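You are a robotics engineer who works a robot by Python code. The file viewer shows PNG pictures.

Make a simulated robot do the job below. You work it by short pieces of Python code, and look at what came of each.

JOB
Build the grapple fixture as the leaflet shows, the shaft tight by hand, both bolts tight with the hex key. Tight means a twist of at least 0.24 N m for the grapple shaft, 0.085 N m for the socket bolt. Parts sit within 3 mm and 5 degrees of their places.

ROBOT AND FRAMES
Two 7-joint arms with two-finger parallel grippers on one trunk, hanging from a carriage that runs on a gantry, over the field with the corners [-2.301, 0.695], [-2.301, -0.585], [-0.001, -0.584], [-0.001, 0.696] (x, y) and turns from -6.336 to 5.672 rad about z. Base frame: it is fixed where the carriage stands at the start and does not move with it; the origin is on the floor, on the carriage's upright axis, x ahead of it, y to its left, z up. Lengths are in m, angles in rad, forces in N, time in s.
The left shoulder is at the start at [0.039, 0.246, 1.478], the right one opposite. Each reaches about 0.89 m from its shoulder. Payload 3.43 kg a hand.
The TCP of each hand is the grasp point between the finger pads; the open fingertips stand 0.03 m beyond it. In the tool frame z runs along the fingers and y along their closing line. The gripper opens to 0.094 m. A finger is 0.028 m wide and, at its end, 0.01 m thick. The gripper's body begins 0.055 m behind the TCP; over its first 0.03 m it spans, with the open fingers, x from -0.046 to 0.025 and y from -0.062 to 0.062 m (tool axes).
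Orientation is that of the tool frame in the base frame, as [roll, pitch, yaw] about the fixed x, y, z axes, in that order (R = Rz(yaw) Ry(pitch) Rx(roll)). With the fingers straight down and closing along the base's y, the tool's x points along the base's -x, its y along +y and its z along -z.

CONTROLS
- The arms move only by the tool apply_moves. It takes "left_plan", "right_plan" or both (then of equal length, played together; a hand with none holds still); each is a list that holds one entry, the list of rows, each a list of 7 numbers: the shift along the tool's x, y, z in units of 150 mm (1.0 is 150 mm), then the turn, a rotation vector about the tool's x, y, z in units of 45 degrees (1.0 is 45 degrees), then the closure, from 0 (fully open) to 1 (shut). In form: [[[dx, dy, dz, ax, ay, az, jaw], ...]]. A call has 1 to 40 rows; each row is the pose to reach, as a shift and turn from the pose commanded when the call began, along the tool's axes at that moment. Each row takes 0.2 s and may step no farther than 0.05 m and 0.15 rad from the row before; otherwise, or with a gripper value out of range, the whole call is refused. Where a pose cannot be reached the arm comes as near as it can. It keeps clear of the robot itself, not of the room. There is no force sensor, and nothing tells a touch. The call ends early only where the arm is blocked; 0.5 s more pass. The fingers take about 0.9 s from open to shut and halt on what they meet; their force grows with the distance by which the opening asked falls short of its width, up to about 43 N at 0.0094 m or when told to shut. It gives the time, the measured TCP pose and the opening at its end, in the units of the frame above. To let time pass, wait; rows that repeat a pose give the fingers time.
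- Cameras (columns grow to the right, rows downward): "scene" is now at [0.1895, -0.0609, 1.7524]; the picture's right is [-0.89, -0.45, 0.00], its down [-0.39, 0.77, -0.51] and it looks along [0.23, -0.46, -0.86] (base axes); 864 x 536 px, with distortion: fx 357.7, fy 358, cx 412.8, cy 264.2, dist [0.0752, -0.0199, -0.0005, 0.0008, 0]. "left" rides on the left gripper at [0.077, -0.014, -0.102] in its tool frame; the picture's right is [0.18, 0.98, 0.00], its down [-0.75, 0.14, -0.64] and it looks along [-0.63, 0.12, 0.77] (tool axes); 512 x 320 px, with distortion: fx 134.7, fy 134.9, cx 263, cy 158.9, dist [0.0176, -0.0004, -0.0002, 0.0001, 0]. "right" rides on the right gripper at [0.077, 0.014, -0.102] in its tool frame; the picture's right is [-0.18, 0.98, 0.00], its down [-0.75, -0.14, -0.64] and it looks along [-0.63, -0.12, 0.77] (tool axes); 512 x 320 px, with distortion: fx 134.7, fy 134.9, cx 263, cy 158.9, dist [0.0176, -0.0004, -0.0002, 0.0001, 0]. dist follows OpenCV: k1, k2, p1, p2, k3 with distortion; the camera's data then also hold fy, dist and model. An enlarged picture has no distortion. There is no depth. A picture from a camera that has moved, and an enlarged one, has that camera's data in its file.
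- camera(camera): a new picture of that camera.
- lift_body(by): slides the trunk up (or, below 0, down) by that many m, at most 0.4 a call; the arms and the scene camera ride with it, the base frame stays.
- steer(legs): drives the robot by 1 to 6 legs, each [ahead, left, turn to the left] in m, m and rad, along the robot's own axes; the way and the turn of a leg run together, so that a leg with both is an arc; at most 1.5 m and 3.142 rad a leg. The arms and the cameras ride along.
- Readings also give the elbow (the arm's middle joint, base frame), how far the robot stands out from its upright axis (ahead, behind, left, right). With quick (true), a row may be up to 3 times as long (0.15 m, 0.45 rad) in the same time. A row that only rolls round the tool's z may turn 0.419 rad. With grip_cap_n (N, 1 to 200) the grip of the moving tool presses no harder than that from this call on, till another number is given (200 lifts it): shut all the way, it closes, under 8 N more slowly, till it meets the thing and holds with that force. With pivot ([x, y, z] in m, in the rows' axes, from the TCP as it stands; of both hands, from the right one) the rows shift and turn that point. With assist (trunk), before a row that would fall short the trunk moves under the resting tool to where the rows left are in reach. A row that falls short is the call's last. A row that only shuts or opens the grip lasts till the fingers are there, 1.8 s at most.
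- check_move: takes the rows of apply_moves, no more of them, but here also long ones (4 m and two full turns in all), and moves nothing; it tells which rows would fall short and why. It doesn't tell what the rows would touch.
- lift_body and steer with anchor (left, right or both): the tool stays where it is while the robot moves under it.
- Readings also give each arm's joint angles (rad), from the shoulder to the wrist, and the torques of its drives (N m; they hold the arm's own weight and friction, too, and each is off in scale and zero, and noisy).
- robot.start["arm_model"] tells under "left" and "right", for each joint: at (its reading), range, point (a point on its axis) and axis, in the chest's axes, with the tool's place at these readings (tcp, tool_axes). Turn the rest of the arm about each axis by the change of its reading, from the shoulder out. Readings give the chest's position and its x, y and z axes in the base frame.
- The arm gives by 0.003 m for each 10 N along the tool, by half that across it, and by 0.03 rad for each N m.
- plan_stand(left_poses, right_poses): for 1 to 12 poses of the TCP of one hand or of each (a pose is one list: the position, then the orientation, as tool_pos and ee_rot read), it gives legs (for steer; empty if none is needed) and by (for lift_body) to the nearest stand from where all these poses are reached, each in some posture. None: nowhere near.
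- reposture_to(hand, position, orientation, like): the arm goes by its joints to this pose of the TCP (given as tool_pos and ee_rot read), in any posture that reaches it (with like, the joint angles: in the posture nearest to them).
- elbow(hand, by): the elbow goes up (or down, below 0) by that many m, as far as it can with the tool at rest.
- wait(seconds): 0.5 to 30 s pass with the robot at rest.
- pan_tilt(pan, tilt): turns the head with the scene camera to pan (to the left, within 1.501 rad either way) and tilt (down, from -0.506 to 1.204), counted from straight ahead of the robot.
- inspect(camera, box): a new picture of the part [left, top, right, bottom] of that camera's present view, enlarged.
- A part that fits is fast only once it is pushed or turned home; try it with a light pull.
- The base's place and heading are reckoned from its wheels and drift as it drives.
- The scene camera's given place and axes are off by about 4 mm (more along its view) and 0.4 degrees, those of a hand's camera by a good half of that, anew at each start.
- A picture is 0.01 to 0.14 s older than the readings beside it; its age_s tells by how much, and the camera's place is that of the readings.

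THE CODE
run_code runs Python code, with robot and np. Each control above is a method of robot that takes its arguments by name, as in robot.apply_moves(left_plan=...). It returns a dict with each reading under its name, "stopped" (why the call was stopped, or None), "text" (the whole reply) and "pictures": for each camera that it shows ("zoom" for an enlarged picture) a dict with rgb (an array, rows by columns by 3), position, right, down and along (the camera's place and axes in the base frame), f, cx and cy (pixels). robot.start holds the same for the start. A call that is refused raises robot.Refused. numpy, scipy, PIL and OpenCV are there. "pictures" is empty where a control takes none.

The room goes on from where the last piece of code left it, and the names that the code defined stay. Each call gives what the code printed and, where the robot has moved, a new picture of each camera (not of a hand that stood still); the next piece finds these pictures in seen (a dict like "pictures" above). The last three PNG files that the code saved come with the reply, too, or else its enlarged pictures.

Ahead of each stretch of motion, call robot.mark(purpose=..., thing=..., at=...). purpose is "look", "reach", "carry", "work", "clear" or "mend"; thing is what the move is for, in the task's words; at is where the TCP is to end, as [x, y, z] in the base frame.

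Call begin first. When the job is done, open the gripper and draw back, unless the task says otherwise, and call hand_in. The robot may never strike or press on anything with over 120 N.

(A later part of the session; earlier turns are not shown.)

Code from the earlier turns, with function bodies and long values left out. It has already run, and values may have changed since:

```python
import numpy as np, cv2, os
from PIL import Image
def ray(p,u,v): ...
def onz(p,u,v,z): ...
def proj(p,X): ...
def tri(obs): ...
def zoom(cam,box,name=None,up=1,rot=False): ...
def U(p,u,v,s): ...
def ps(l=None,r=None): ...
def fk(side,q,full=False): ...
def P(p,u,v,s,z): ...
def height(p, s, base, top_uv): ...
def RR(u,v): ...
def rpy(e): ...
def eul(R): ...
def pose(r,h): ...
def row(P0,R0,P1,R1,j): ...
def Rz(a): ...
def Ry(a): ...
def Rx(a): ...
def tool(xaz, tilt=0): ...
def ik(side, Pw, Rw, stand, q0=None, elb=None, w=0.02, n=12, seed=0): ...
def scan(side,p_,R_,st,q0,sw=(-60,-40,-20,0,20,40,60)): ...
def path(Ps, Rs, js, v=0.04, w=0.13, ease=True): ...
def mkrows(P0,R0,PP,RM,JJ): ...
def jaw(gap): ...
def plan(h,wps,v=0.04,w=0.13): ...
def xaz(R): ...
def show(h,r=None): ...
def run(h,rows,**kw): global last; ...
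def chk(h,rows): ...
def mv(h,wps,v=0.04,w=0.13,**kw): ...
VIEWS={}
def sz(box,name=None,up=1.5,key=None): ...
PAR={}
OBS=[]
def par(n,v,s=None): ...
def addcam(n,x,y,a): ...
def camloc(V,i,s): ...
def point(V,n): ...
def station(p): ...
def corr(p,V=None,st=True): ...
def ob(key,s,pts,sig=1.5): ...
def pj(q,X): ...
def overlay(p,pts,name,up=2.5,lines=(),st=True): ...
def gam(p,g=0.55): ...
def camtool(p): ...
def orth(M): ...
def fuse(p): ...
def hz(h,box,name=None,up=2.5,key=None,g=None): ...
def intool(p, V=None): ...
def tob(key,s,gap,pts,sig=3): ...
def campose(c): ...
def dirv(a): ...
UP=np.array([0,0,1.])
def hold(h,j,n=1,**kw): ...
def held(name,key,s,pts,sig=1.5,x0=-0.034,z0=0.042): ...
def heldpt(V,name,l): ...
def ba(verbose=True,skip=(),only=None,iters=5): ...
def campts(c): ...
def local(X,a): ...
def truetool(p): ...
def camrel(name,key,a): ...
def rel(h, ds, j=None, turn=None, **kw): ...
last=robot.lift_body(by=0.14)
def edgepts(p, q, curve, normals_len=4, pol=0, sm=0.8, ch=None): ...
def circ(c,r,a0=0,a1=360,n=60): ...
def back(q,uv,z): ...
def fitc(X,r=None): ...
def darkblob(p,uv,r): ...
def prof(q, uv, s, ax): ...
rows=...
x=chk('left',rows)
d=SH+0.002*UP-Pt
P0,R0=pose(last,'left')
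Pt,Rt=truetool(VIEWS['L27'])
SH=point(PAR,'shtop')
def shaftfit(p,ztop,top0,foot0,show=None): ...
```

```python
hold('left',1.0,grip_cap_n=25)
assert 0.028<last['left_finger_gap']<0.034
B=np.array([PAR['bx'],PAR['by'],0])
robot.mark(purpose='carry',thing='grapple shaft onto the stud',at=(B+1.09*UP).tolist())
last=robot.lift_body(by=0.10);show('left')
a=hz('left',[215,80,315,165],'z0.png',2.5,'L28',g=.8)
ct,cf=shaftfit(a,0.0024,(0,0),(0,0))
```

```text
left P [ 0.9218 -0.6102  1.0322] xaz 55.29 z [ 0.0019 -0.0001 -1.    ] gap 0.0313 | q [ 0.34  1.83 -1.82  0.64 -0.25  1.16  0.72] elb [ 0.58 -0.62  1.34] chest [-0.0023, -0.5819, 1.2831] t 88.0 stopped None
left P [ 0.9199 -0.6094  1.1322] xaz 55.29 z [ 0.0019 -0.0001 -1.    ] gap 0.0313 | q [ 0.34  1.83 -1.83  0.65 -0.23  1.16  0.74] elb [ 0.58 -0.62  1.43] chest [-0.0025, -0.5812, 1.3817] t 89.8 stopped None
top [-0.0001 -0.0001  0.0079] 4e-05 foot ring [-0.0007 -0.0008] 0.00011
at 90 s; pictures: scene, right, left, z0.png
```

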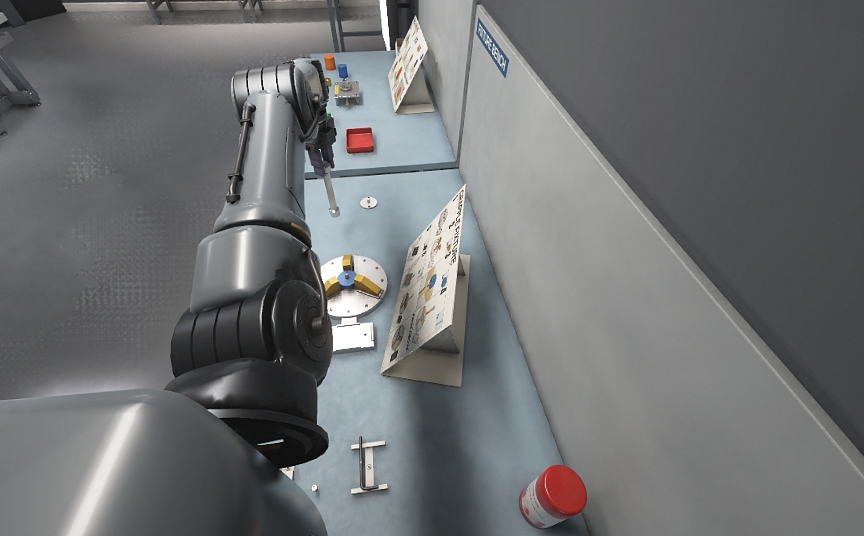

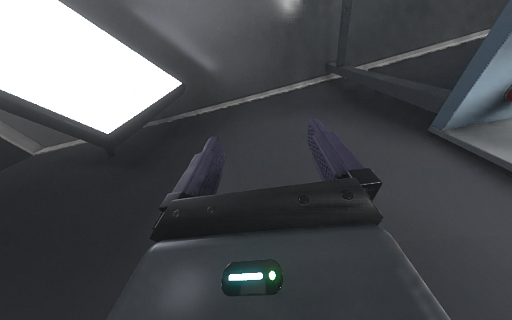

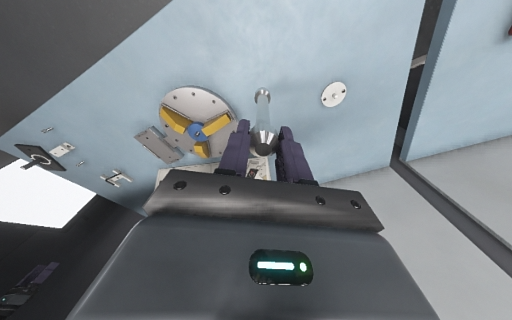

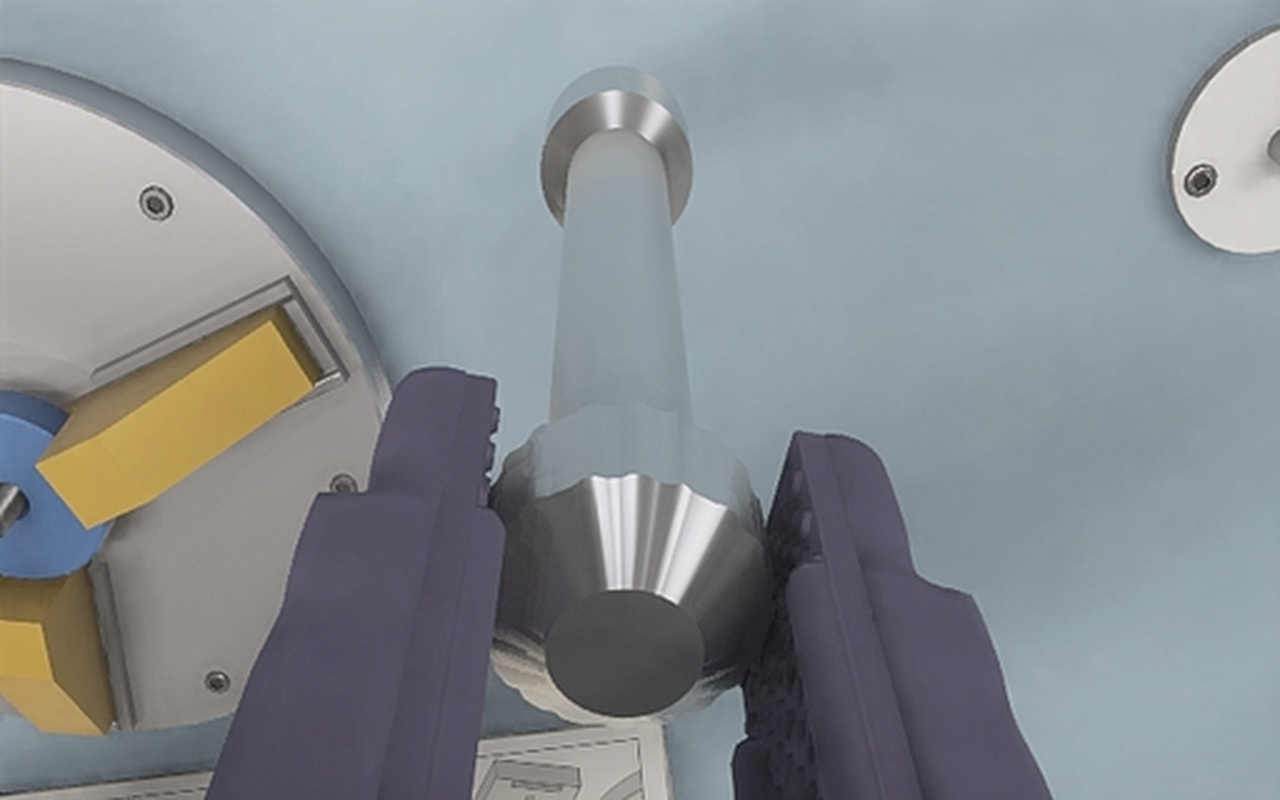

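```python
footT=np.array([-0.0007,-0.0008,0.1824])
Rf=tool(175);over=B+0.9155*UP-Rf@footT
rows=plan('left',[([0.80,-0.626,1.128],tool(115)),(over+[0.004,0,0.02],tool(162)),(over,Rf)],v=0.03,w=0.143)
x=chk('left',rows)
if 'short' not in x['text']:
    run('left',rows)
    a=hz('left',[205,52,320,140],'z0.png',2.5,'L29',g=.8)
    b=sz([305,240,395,310],'z1.png',1.5,'S29')
    print(last['text'])
```

```text
16 rows: every row is in reach
left P [ 0.7084 -0.6379  1.0986] xaz 174.87 z [-0.0007  0.0037 -1.    ] gap 0.0313 | q [ 0.9   2.34 -1.63  1.77 -0.93  0.33  2.63] elb [ 0.52 -0.48  1.51] chest [-0.0024, -0.5812, 1.3815] t 93.4 stopped None
time_s: 93.4
left_tool_pos: [0.7084, -0.6379, 1.0986]
left_ee_rot: [3.138, -0.001, 3.052]
left_finger_gap: 0.0313
left_joint angles: [0.902, 2.342, -1.628, 1.768, -0.934, 0.333, 2.627]
left_joint torques: [-6.31, 12.08, 8.07, -2.69, -0.08, 0.01, 0.02]
left_elbow: [0.5154, -0.4795, 1.5129]
right_tool_pos: [-0.3588, -0.8801, 1.0553]
right_ee_rot: [-3.141, 0.0, 1.52]
right_finger_gap: 0.0939
right_joint angles: [-0.749, 2.155, 0.281, 2.353, -0.888, -0.054, 2.635]
right_joint torques: [11.54, 7.38, 5.81, 0.44, -0.04, 0.17, 0.01]
right_elbow: [-0.5366, -0.7477, 1.5047]
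left joints allow a turn about the tool's z of: [6.283, -0.524]
trunk travel left (down, up): [-0.535, 0.246]
robot x, y, heading: [-0.0049, -0.5814, -1.621]
stands out: [0.377, 0.212, 0.765, 0.608]
chest position: [-0.0024, -0.5812, 1.3815]
chest axes: [[-0.0507, -0.9987, -0.0001], [0.9987, -0.0507, -0.0001], [0.0001, -0.0001, 1.0]]
head pan, tilt: [1.497, 0.852]
at 93 s; pictures: scene, left, z0.png, z1.png
```

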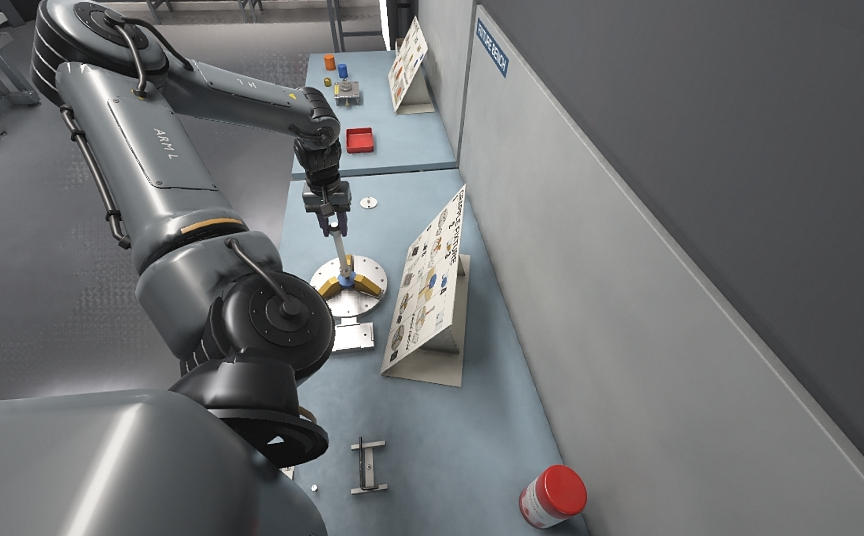

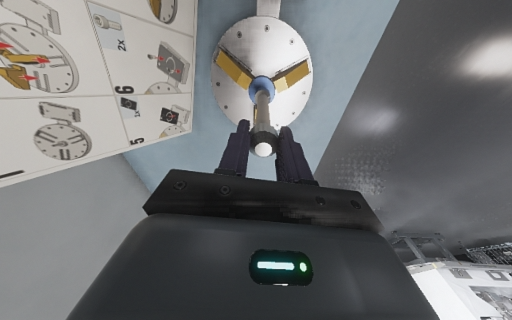

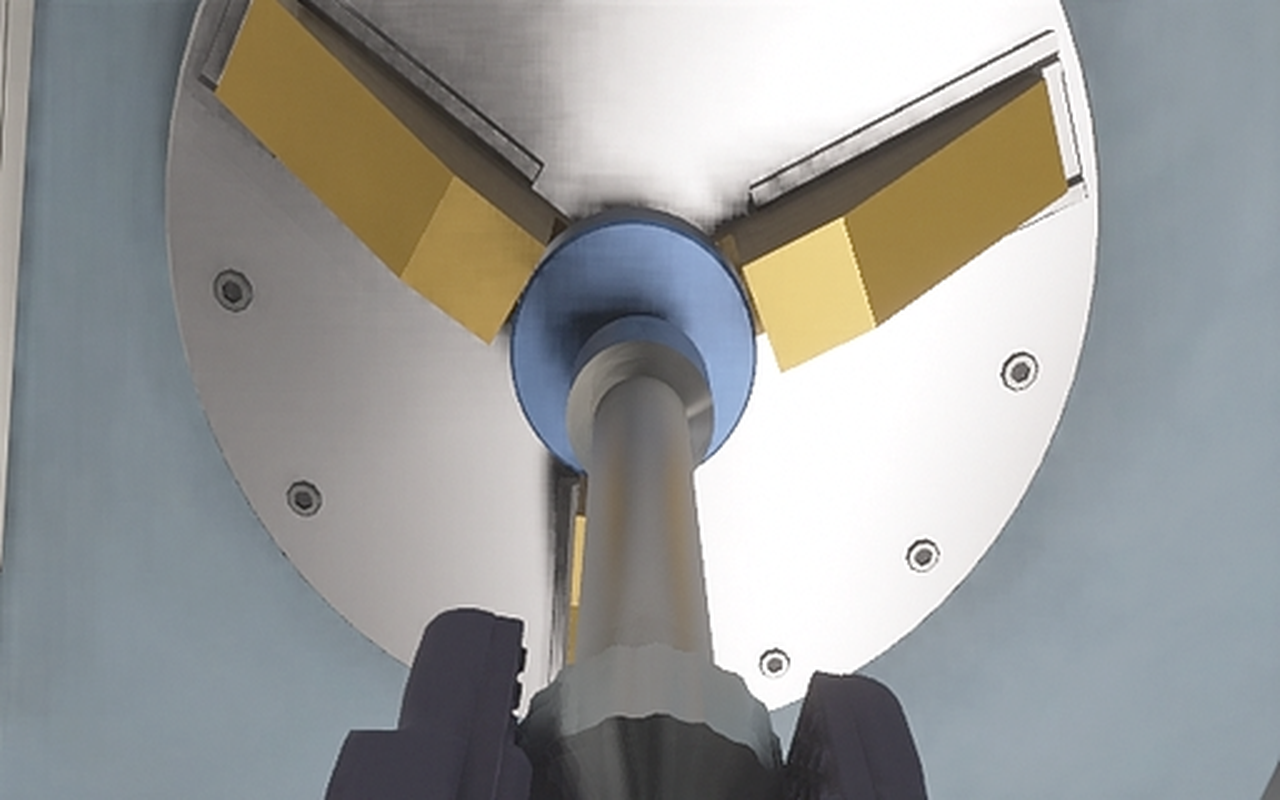

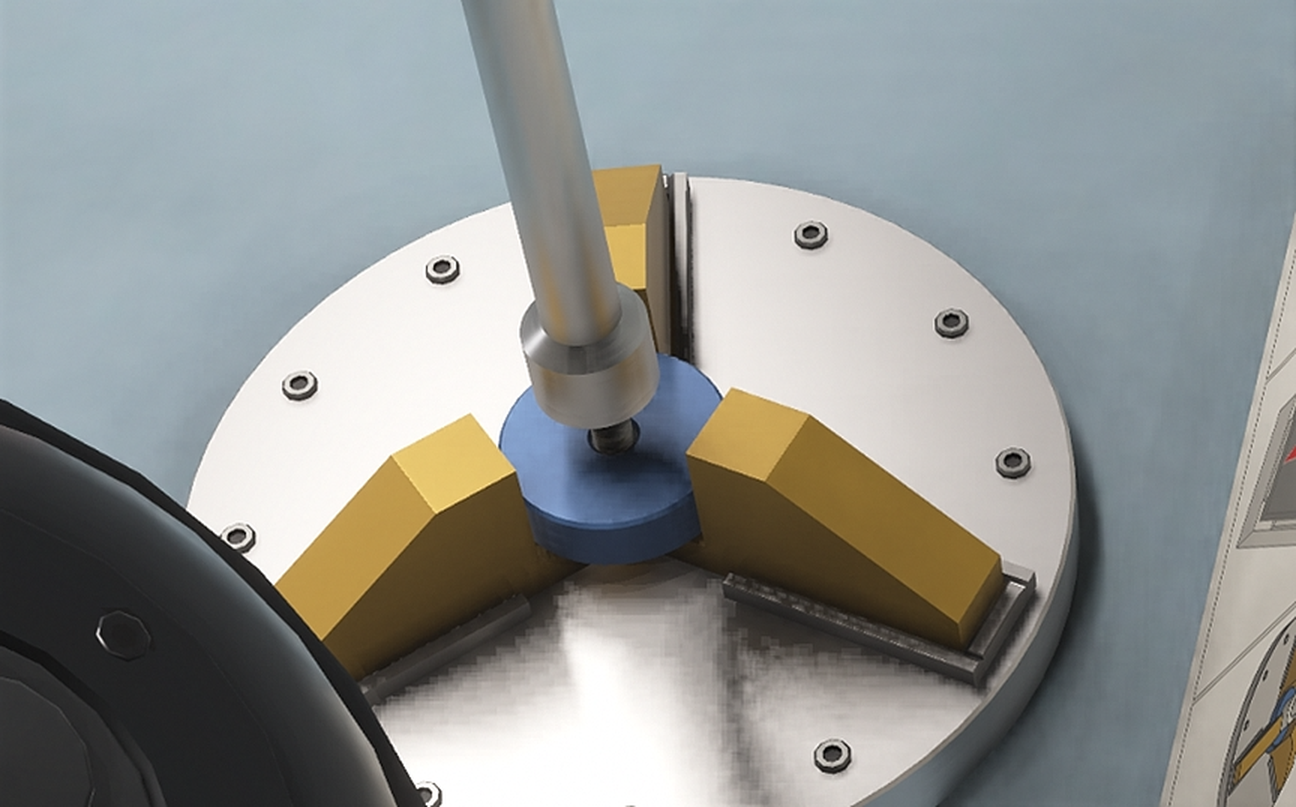

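```python
ob('L29',2.5,{('s',270):(232,290),('s',300):(303,499),('s',90):(1020,372),('s',60):(923,556),('s',30):(774,664)})
ob('S29',1.5,{('s',30):(442,267),('s',60):(299,383),('s',90):(238,535),('s',210):(832,754),('s',270):(1012,461),('s',300):(951,321),('s',330):(810,233)})
ba(only=('b',));B=np.array([PAR['bx'],PAR['by'],0])
Pt,Rt=truetool(VIEWS['L29']);qt=intool(VIEWS['L29'])
uv2,w=edgepts(VIEWS['L29'],qt,circ([-.0007,-.0008,.1614],.015,-120,120),3);cf,e2=fitc(back(qt,uv2,.1614),.015);print(cf,e2)
F=Pt+Rt@np.array([cf[0],cf[1],.1824]);print('tool',Pt,Rt[:,2],'foot',F-B)
overlay(VIEWS['S29'],[],'z1.png',1.5,[circ(F,.015),circ(F+.021*UP,.015),circ(B+.8964*UP,.027)])
```

```text
rms 0.43 worst [('L2cam2', 0.0544, array([-0.4, -1.4])), ('L15', ('c1b', 0, 1), array([-0.4, -1.4])), ('L27', ('s', 30), array([-1. , -1.2])), ('L2base', ('s', 60), array([ 1.2, -0.6]))]
bx 0.7086(0.1); by -0.6394(0.1); byaw 0.0010(0.8)
[-0.0009 -0.0007  0.015 ] 0.00010143705483726864
tool [ 0.7091 -0.6379  1.0989] [ 0.0006  0.0038 -1.    ] foot [0.0014 0.0015 0.9165]
at 93 s; pictures: z1.png
```

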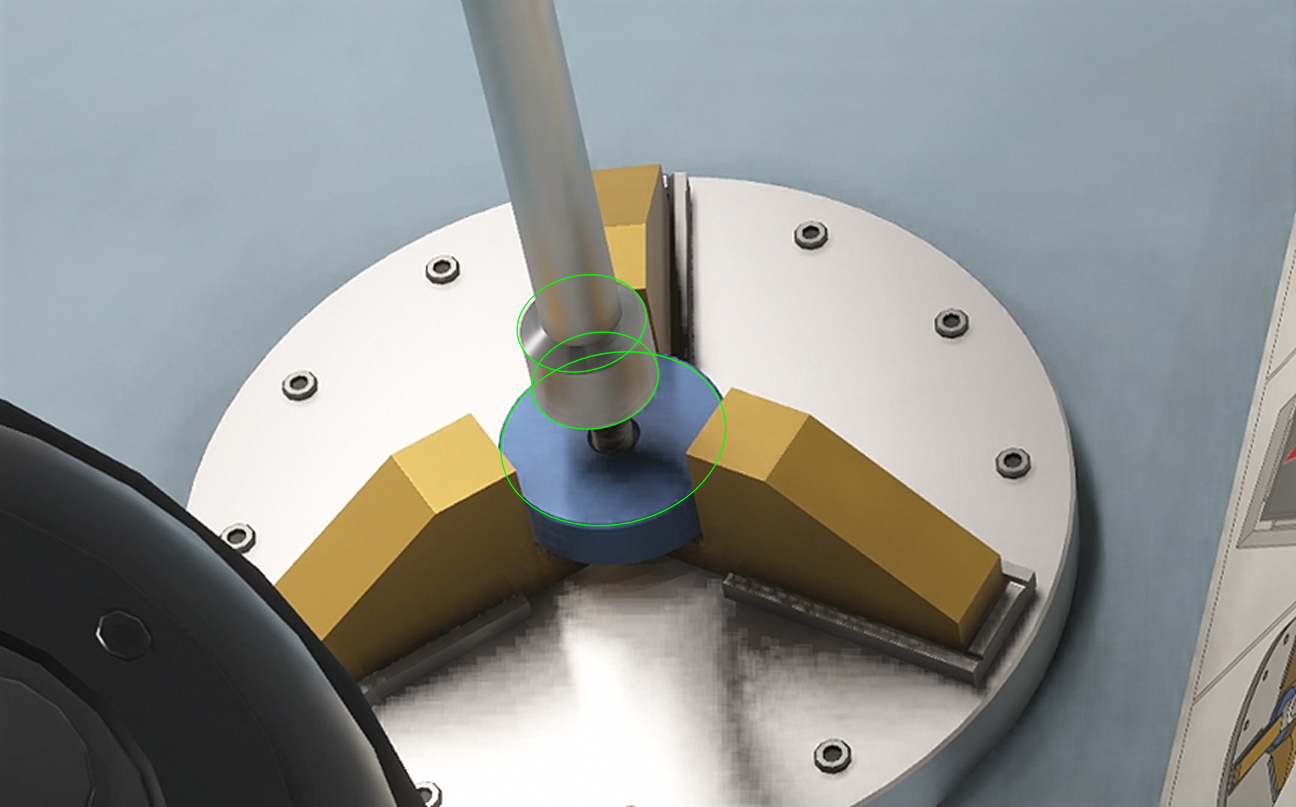

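```python
def jac(h,r=None):
    r=r or last;q=np.array(r[h+'_joint angles']);P_,R_,pts,axs=fk(h,q,True);Rc=np.array(r['chest axes']).T
    Jv=np.array([np.cross(a,P_-p) for a,p in zip(axs,pts)])@Rc.T;Jw=axs@Rc.T;return Jv,Jw
def torq(h,n=6):
    T=[]
    for i in range(n):
        r=robot.inspect(camera='scene',box=[0,0,20,20])
        if h+'_joint torques' in r: T.append(r[h+'_joint torques'])
    return np.array(T)
r=robot.camera(camera='left');print(r['text'][:300],r.keys())
d=np.array([-0.0014,-0.0013,0])
rel('left',[d-0.001*UP,d-0.004*UP,d-0.007*UP,d-0.0095*UP])
print(last['left_joint torques'])
def footview(key):
    b=sz([325,255,375,290],None,1.5,key);return b
b=footview('S30')
def footz(b,name):
    # height of the shaft's foot from the scene view, taking it as centred on the stud; the collar's rim is the reference
    q=corr(b,st=False);q2=dict(q)
    uv,w=edgepts(b,q,circ(B+.8959*UP,.0275,150,215,30),8);m=pj(q,circ(B+.8959*UP,.0275,150,215,30))
    Image.fromarray(b['rgb']).resize((1296,807),Image.LANCZOS).save(name)
footz(b,'z1.png')
a=hz('left',[205,52,320,140],'z0.png',2.5,'L30',g=.8)
```

```text
taken dict_keys(['stopped', 'text', 'taken', 'pictures'])
left P [ 0.708  -0.6398  1.0873] xaz 174.81 z [ 0.0005  0.0056 -1.    ] gap 0.0313 | q [ 0.91  2.33 -1.65  1.77 -0.92  0.32  2.63] elb [ 0.52 -0.48  1.51] chest [-0.0024, -0.5813, 1.3815] t 94.5 stopped None
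[-5.35, 12.85, 7.45, -2.3, 0.09, 0.03, -0.03]
at 95 s; pictures: scene, left, z1.png, z0.png
```

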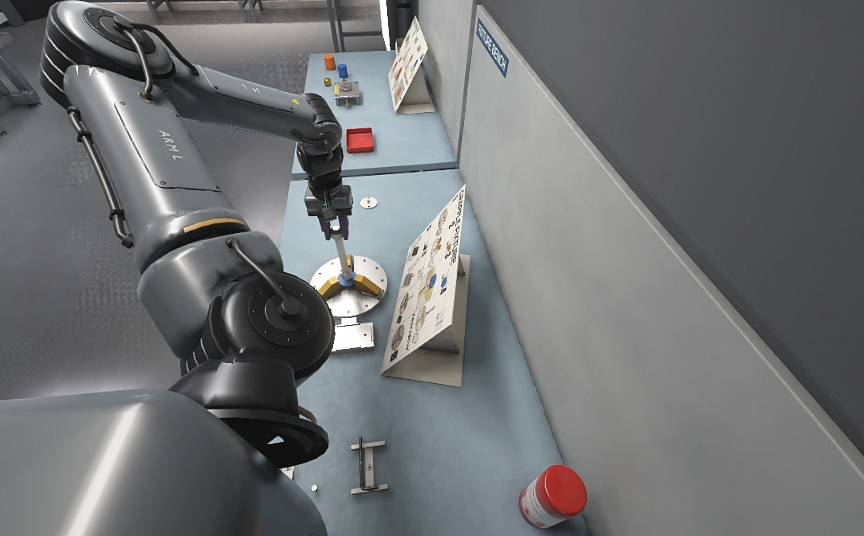

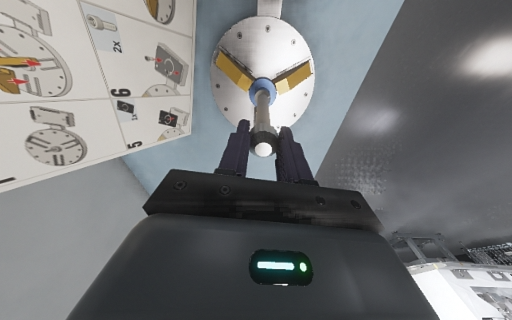

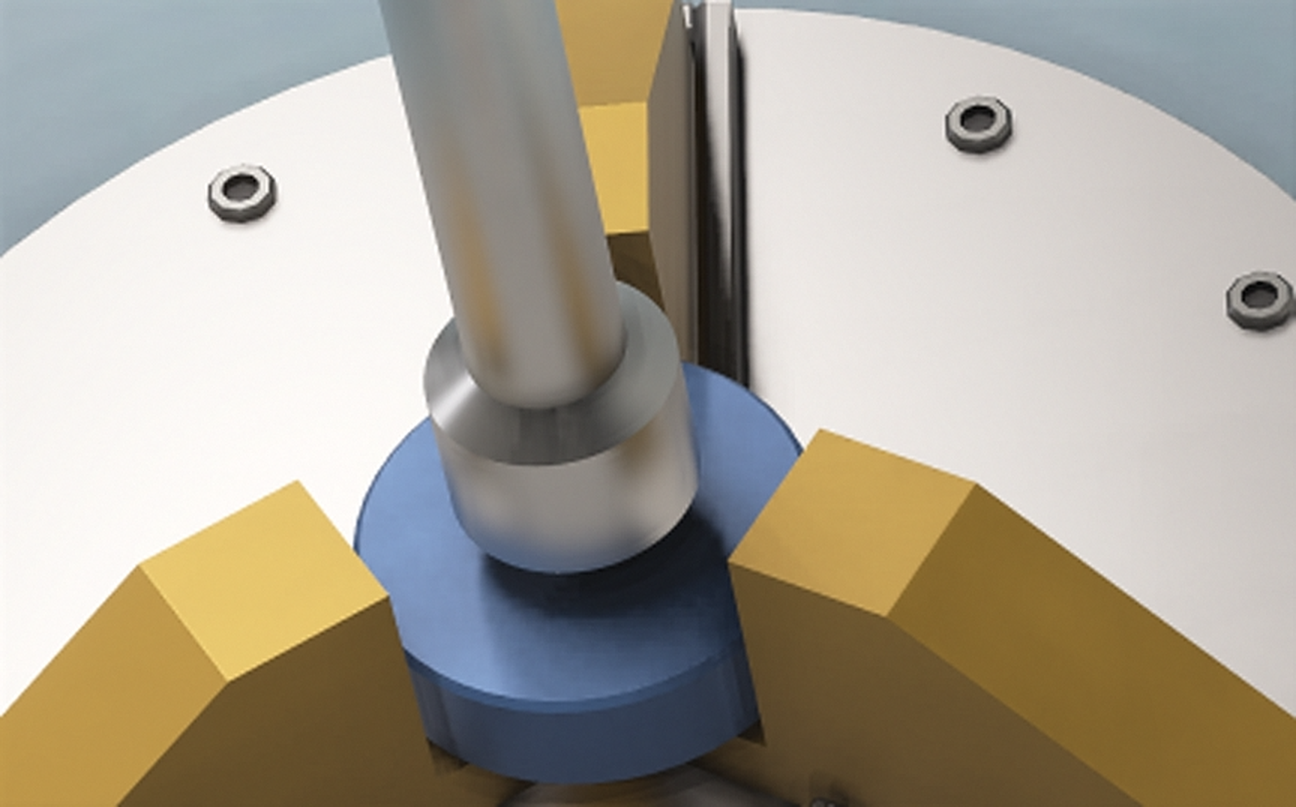

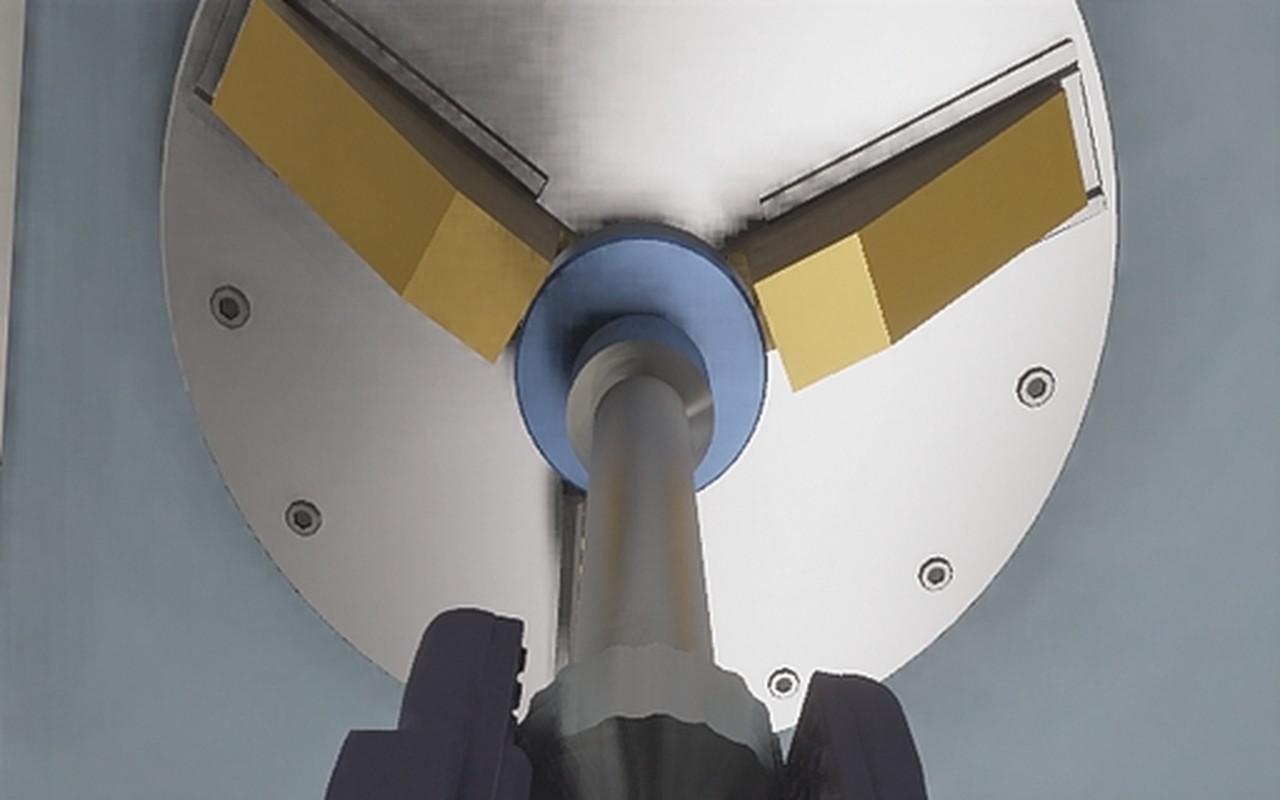

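```python
def ringz(b,q,c,r,z0,a0,a1,L=6,pol=0):
    uv,w=edgepts(b,q,circ(np.r_[c[:2],z0],r,a0,a1,25),L,pol);zs=[]
    for u,v in uv:
        o,d=ray(q,u,v);oo=o[:2]-c[:2];A=d[:2]@d[:2];Bq=oo@d[:2];C=oo@oo-r*r;t=(-Bq-np.sqrt(max(Bq*Bq-A*C,0)))/A;zs.append(o[2]+t*d[2])
    return np.median(zs),np.median(np.abs(zs-np.median(zs)))
def gapS(b,g0):
    q=corr(b,st=False)
    zb,e0=ringz(b,q,B,.028,.8815,178,200,10)   # collar's lower rim
    zf,e1=ringz(b,q,B,.015,zb+.0148+g0,170,210,10)
    zr,e2=ringz(b,q,B,.015,zf+.0195,170,210,6)
    print('gap %.4f  ring %.4f  (zb %.4f, spread %.4f %.4f %.4f)'%(zf-zb-.0148,zr-zb,zb,e0,e1,e2));return zf-zb-.0148
gapS(VIEWS['S29'],.02);gapS(VIEWS['S30'],.0105)
rel('left',[-0.002*UP,-0.004*UP])
print(last['left_joint torques'])
b=footview('S31');gapS(b,.007);footz(b,'z1.png')
```

```text
gap 0.0213  ring 0.0560  (zb 0.8824, spread 0.0001 0.0001 0.0002)
gap 0.0093  ring 0.0441  (zb 0.8822, spread 0.0001 0.0001 0.0002)
left P [ 0.7081 -0.6389  1.0872] xaz 174.81 z [-0.0017  0.0038 -1.    ] gap 0.0314 | q [ 0.92  2.32 -1.66  1.76 -0.91  0.31  2.63] elb [ 0.52 -0.48  1.51] chest [-0.0024, -0.5812, 1.3816] t 95.1 stopped None
[-5.14, 11.28, 7.61, -2.61, 0.74, -0.56, 0.02]
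gap 0.0054  ring 0.0402  (zb 0.8823, spread 0.0001 0.0001 0.0000)
at 95 s; pictures: scene, left, z1.png
```

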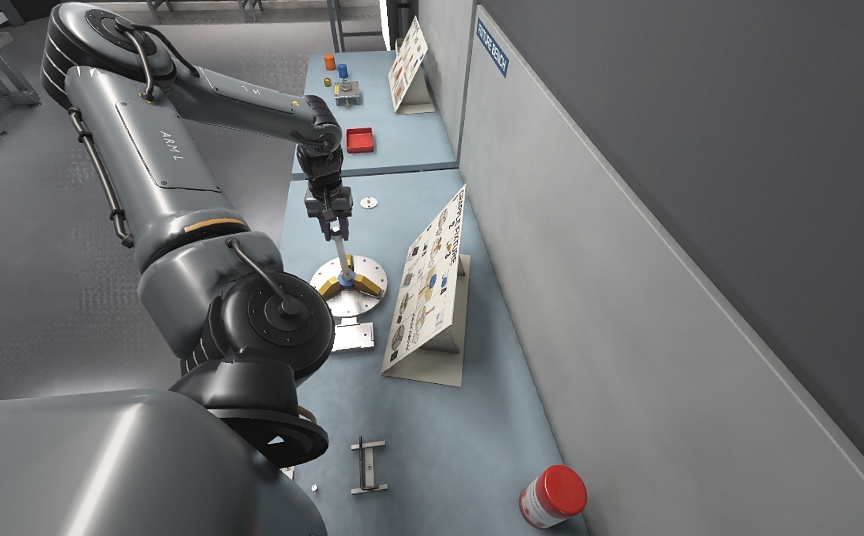

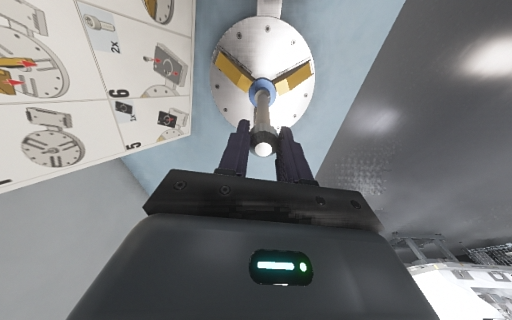

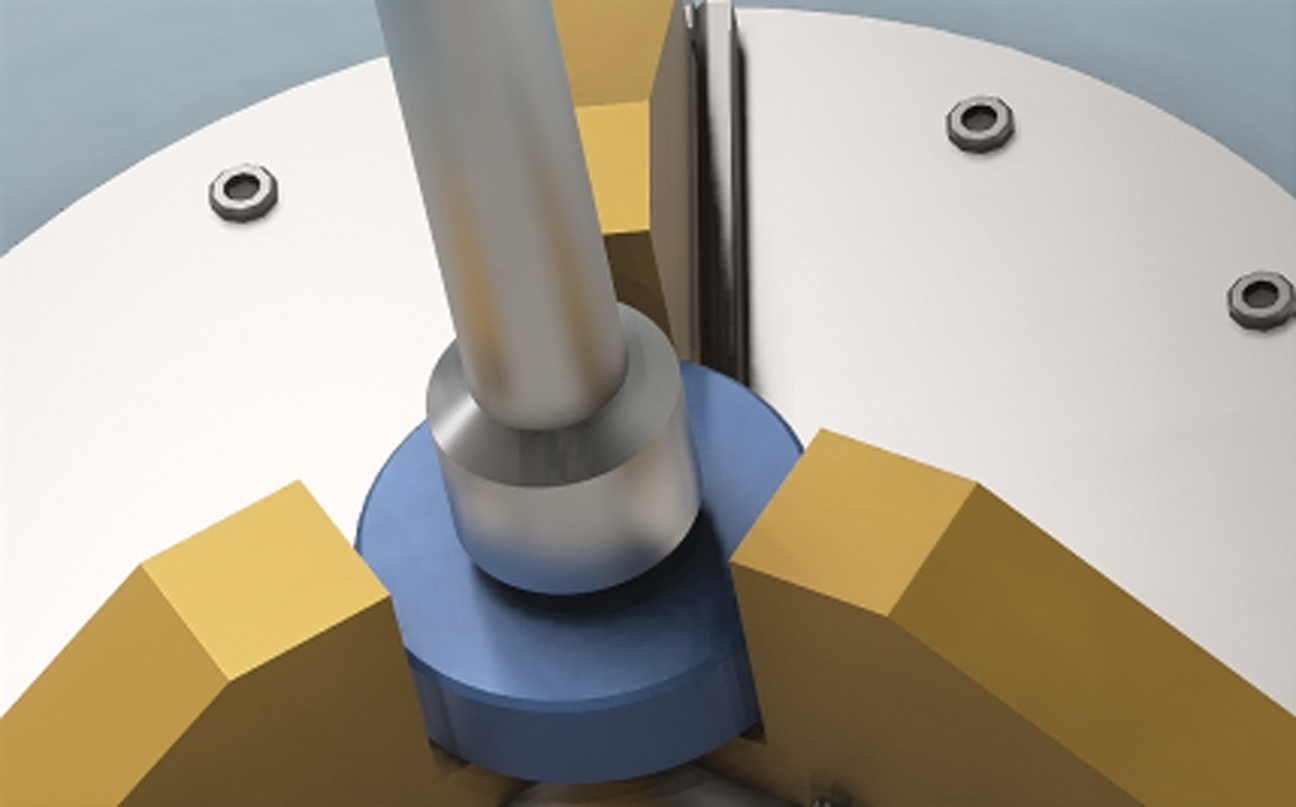

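```python
a=hz('left',[215,80,315,165],'z0.png',2.5,'L31',g=.8)
print(a['raw'][0],VIEWS['L30']['raw'][0],VIEWS['L29']['raw'][0])
ct,cf=shaftfit(a,0.0024,(0,0),(-.0009,-.0007))
a=hz('left',[205,52,320,140],'z1.png',2.5,'L31b',g=.8)
last=robot.wait(seconds=0.5);show('left');print(last['left_joint torques'],last["left joints allow a turn about the tool's z of"])
```

```text
[ 0.6294 -0.6469  1.1888] [ 0.6298 -0.6473  1.1897] [ 0.6302 -0.6455  1.2003]
top [-0.     -0.0001  0.008 ] 5e-05 foot ring [-0.0005 -0.0008] 0.00011
left P [ 0.708  -0.6389  1.0872] xaz 174.81 z [-0.0017  0.0038 -1.    ] gap 0.0312 | q [ 0.92  2.32 -1.66  1.76 -0.91  0.31  2.63] elb [ 0.52 -0.48  1.51] chest [-0.0024, -0.5812, 1.3815] t 95.6 stopped None
Traceback (most recent call last):
  File "code69", line 6, in <module>
    last=robot.wait(seconds=0.5);show('left');print(last['left_joint torques'],last["left joints allow a turn about the tool's z of"])
                                                                               ~~~~^^^^^^^^^^^^^^^^^^^^^^^^^^^^^^^^^^^^^^^^^^^^^^^^^^
KeyError: "left joints allow a turn about the tool's z of"
at 96 s; pictures: scene, z0.png, z1.png
```

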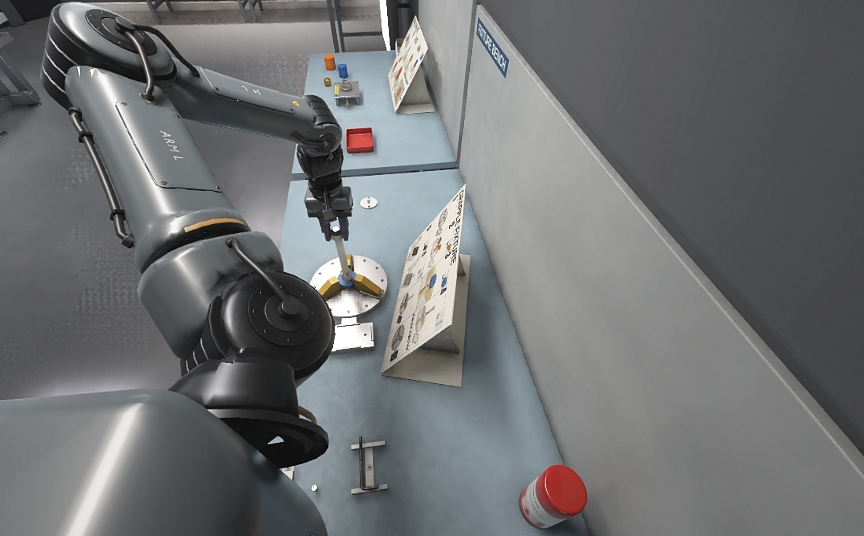

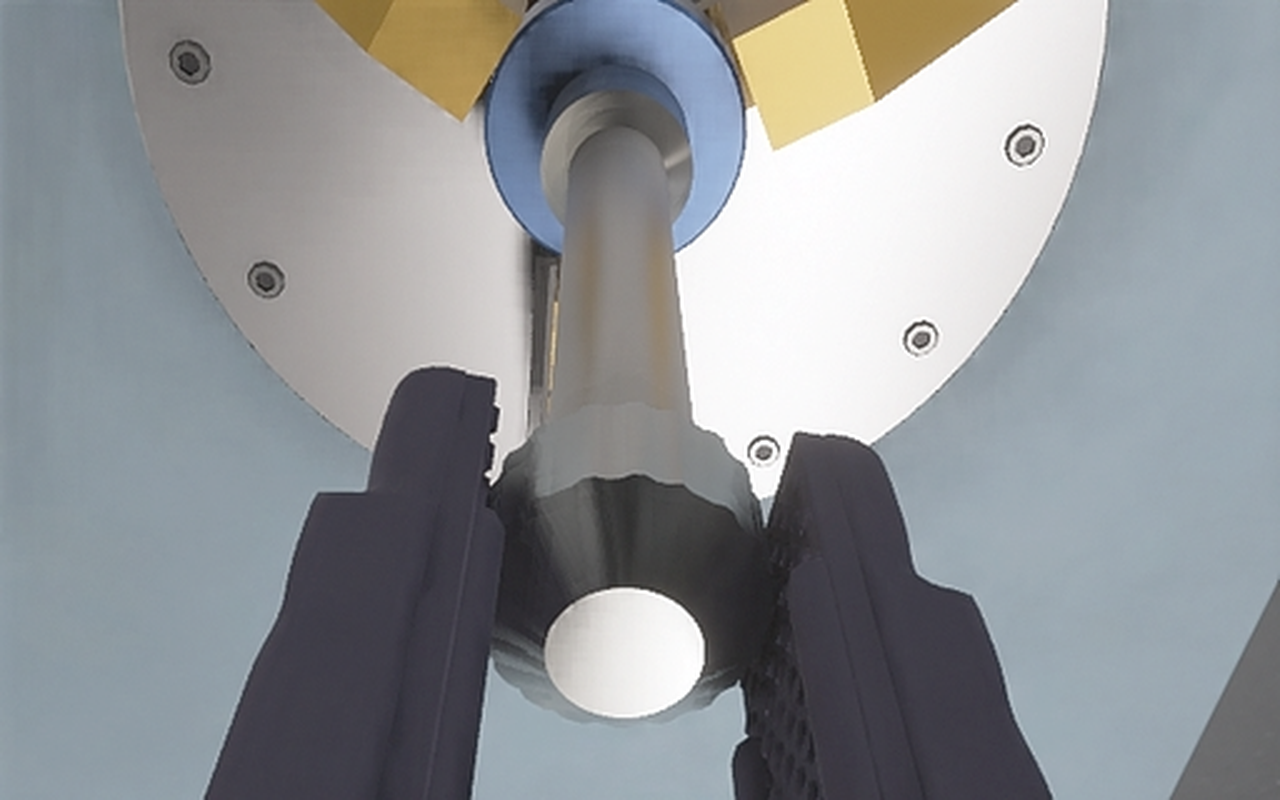

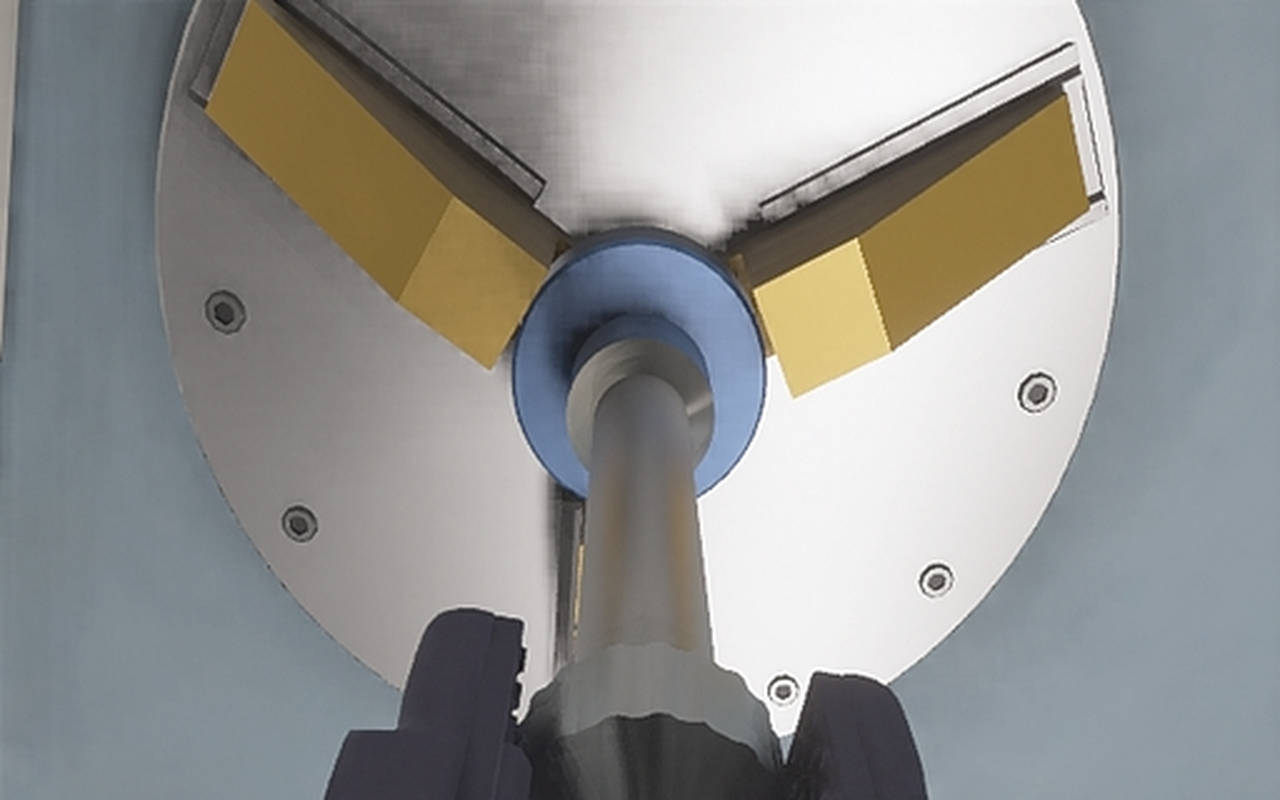

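```python
def rollrows(ang,j,step=0.41,dz=0.0):
    n=int(np.ceil(abs(ang)/step));return [[0,0,dz*(i+1)/n/0.15,0,0,ang*(i+1)/n/(np.pi/4),j] for i in range(n)]
robot.mark(purpose='work',thing='screw on the grapple shaft',at=(B+1.081*UP).tolist())
rows=rollrows(5.7,1.0)
x=chk('left',rows)
if 'short' not in x['text']:
    run('left',rows);print(last['left_joint torques'],last["left joints allow a turn about the tool's z of"])
    b=footview('S32');footz(b,'z1.png');gapS(b,.004)
    a=hz('left',[215,80,315,165],'z0.png',2.5,'L32',g=.8)
    ct,cf=shaftfit(a,0.0024,(0,0),(-.0009,-.0007))
```

```text
14 rows: every row is in reach
left P [ 0.7074 -0.639   1.0835] xaz -151.83 z [ 0.0035 -0.0022 -1.    ] gap 0.0311 | q [-0.28  2.28 -1.6   1.82  0.35  0.44 -2.47] elb [ 0.52 -0.7   1.57] chest [-0.0023, -0.5812, 1.3815] t 98.9 stopped None
[1.09, 18.76, -2.7, -3.35, 0.29, 0.29, -0.03] [0.698, -6.109]
gap 0.0040  ring 0.0387  (zb 0.8822, spread 0.0001 0.0000 0.0000)
top [-0.0004 -0.0001  0.0082] 0.00034 foot ring [-0.0001  0.0001] 0.00014
at 99 s; pictures: scene, left, z1.png, z0.png
```

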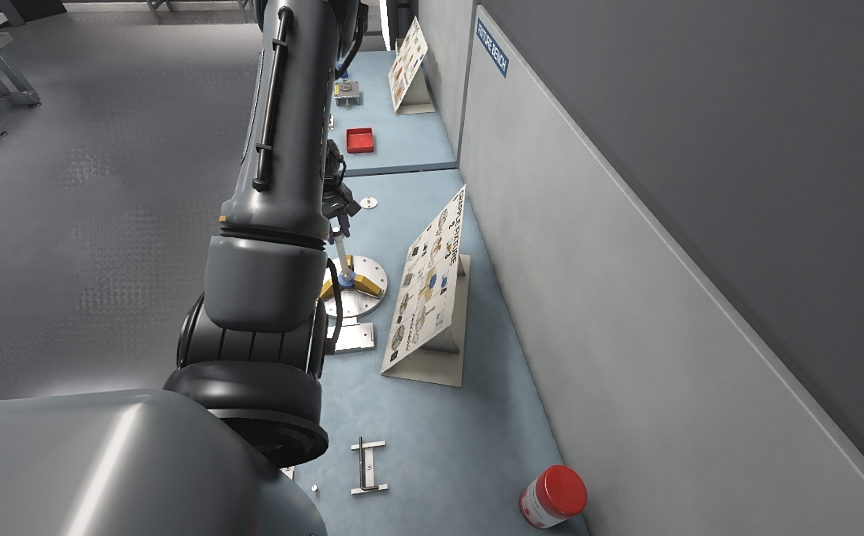

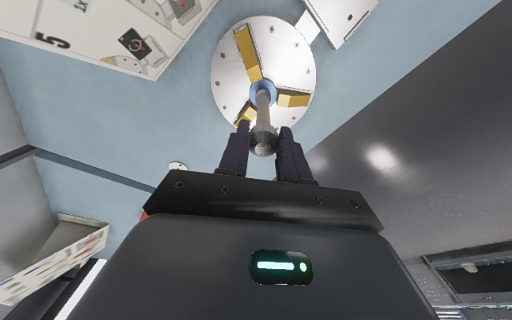

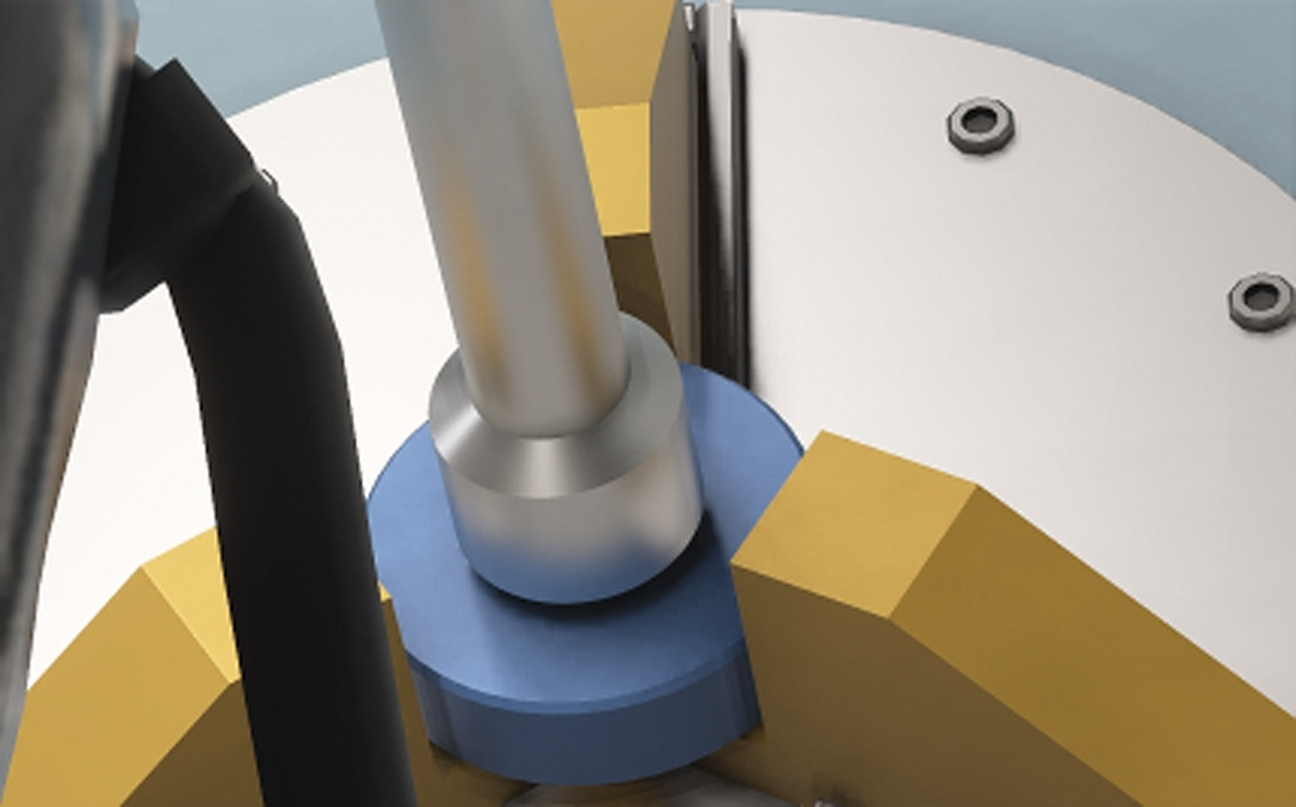

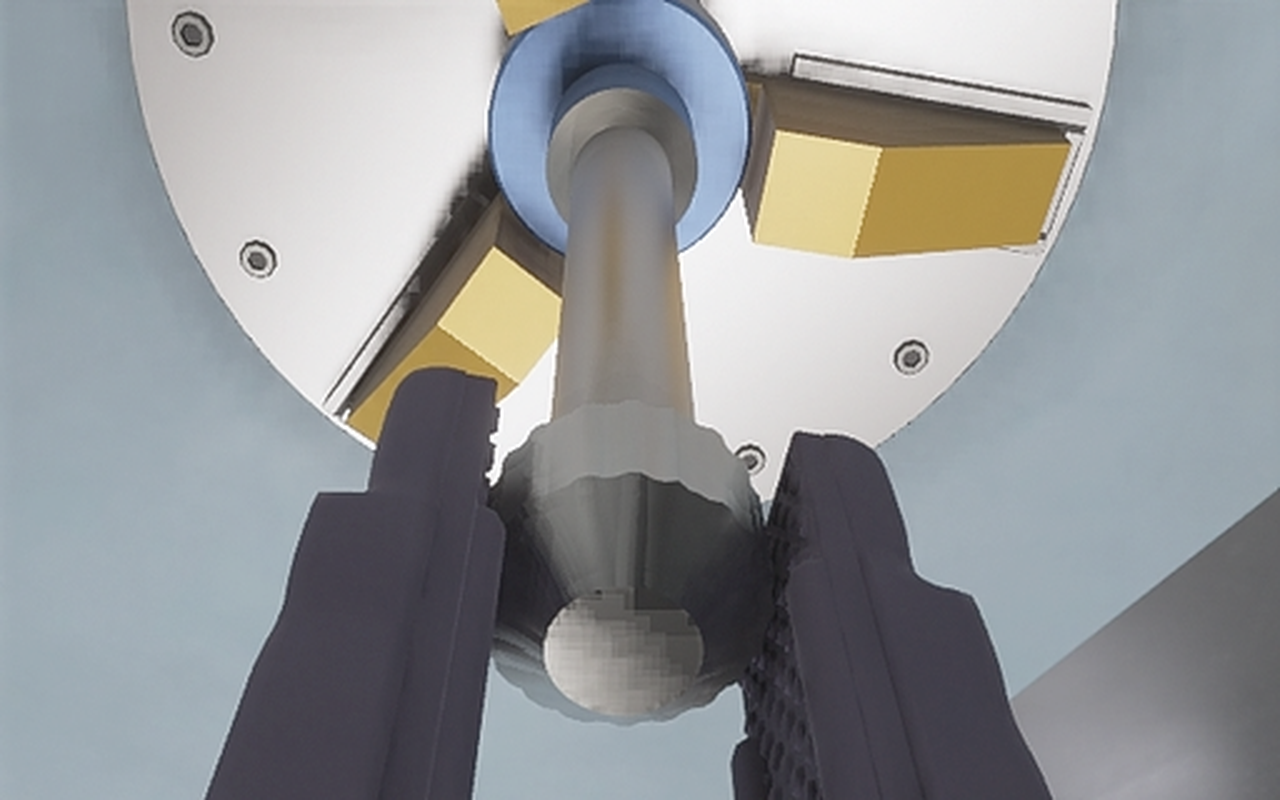

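```python
def cycle(back,fwd,dz,jo,jc=1.0):
    k=np.pi/4;rows=[[0,0,0,0,0,0,jo]]
    n=int(np.ceil((back-0.1)/0.415))
    rows+=[[0,0,0,0,0,-(back-0.1)*(i+1)/n/k,jo] for i in range(n)]
    rows+=[[0,0,dz/.15,0,0,-back/k,jo],[0,0,dz/.15,0,0,-back/k,jc]]
    n=int(np.ceil(fwd/0.415))
    rows+=[[0,0,dz/.15,0,0,(-back+fwd*(i+1)/n)/k,jc] for i in range(n)]
    return rows
rows=cycle(5.8,5.8,0.0014,jaw(.046))
x=chk('left',rows)
if 'short' not in x['text']:
    run('left',rows);print(last['left_joint torques'],last["left joints allow a turn about the tool's z of"])
    b=footview('S33');footz(b,'z1.png');gapS(b,.0026)
    a=hz('left',[215,80,315,165],'z0.png',2.5,'L33',g=.8)
    ct,cf=shaftfit(a,0.0024,(0,0),(0,0))
```

```text
31 rows: every row is in reach
left P [ 0.7088 -0.6401  1.083 ] xaz -151.95 z [ 0.0056  0.0001 -1.    ] gap 0.0312 | q [-0.29  2.28 -1.6   1.82  0.35  0.44 -2.47] elb [ 0.52 -0.7   1.57] chest [-0.0022, -0.5812, 1.3815] t 107.2 stopped None
[0.87, 19.0, -3.25, -3.53, 0.36, 0.54, -0.06] [0.698, -6.109]
gap 0.0027  ring 0.0374  (zb 0.8822, spread 0.0001 0.0001 0.0000)
top [-0.0001 -0.0001  0.0082] 0.00036 foot ring [ 0.0005 -0.0001] 0.00013
at 107 s; pictures: scene, z1.png, z0.png
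```

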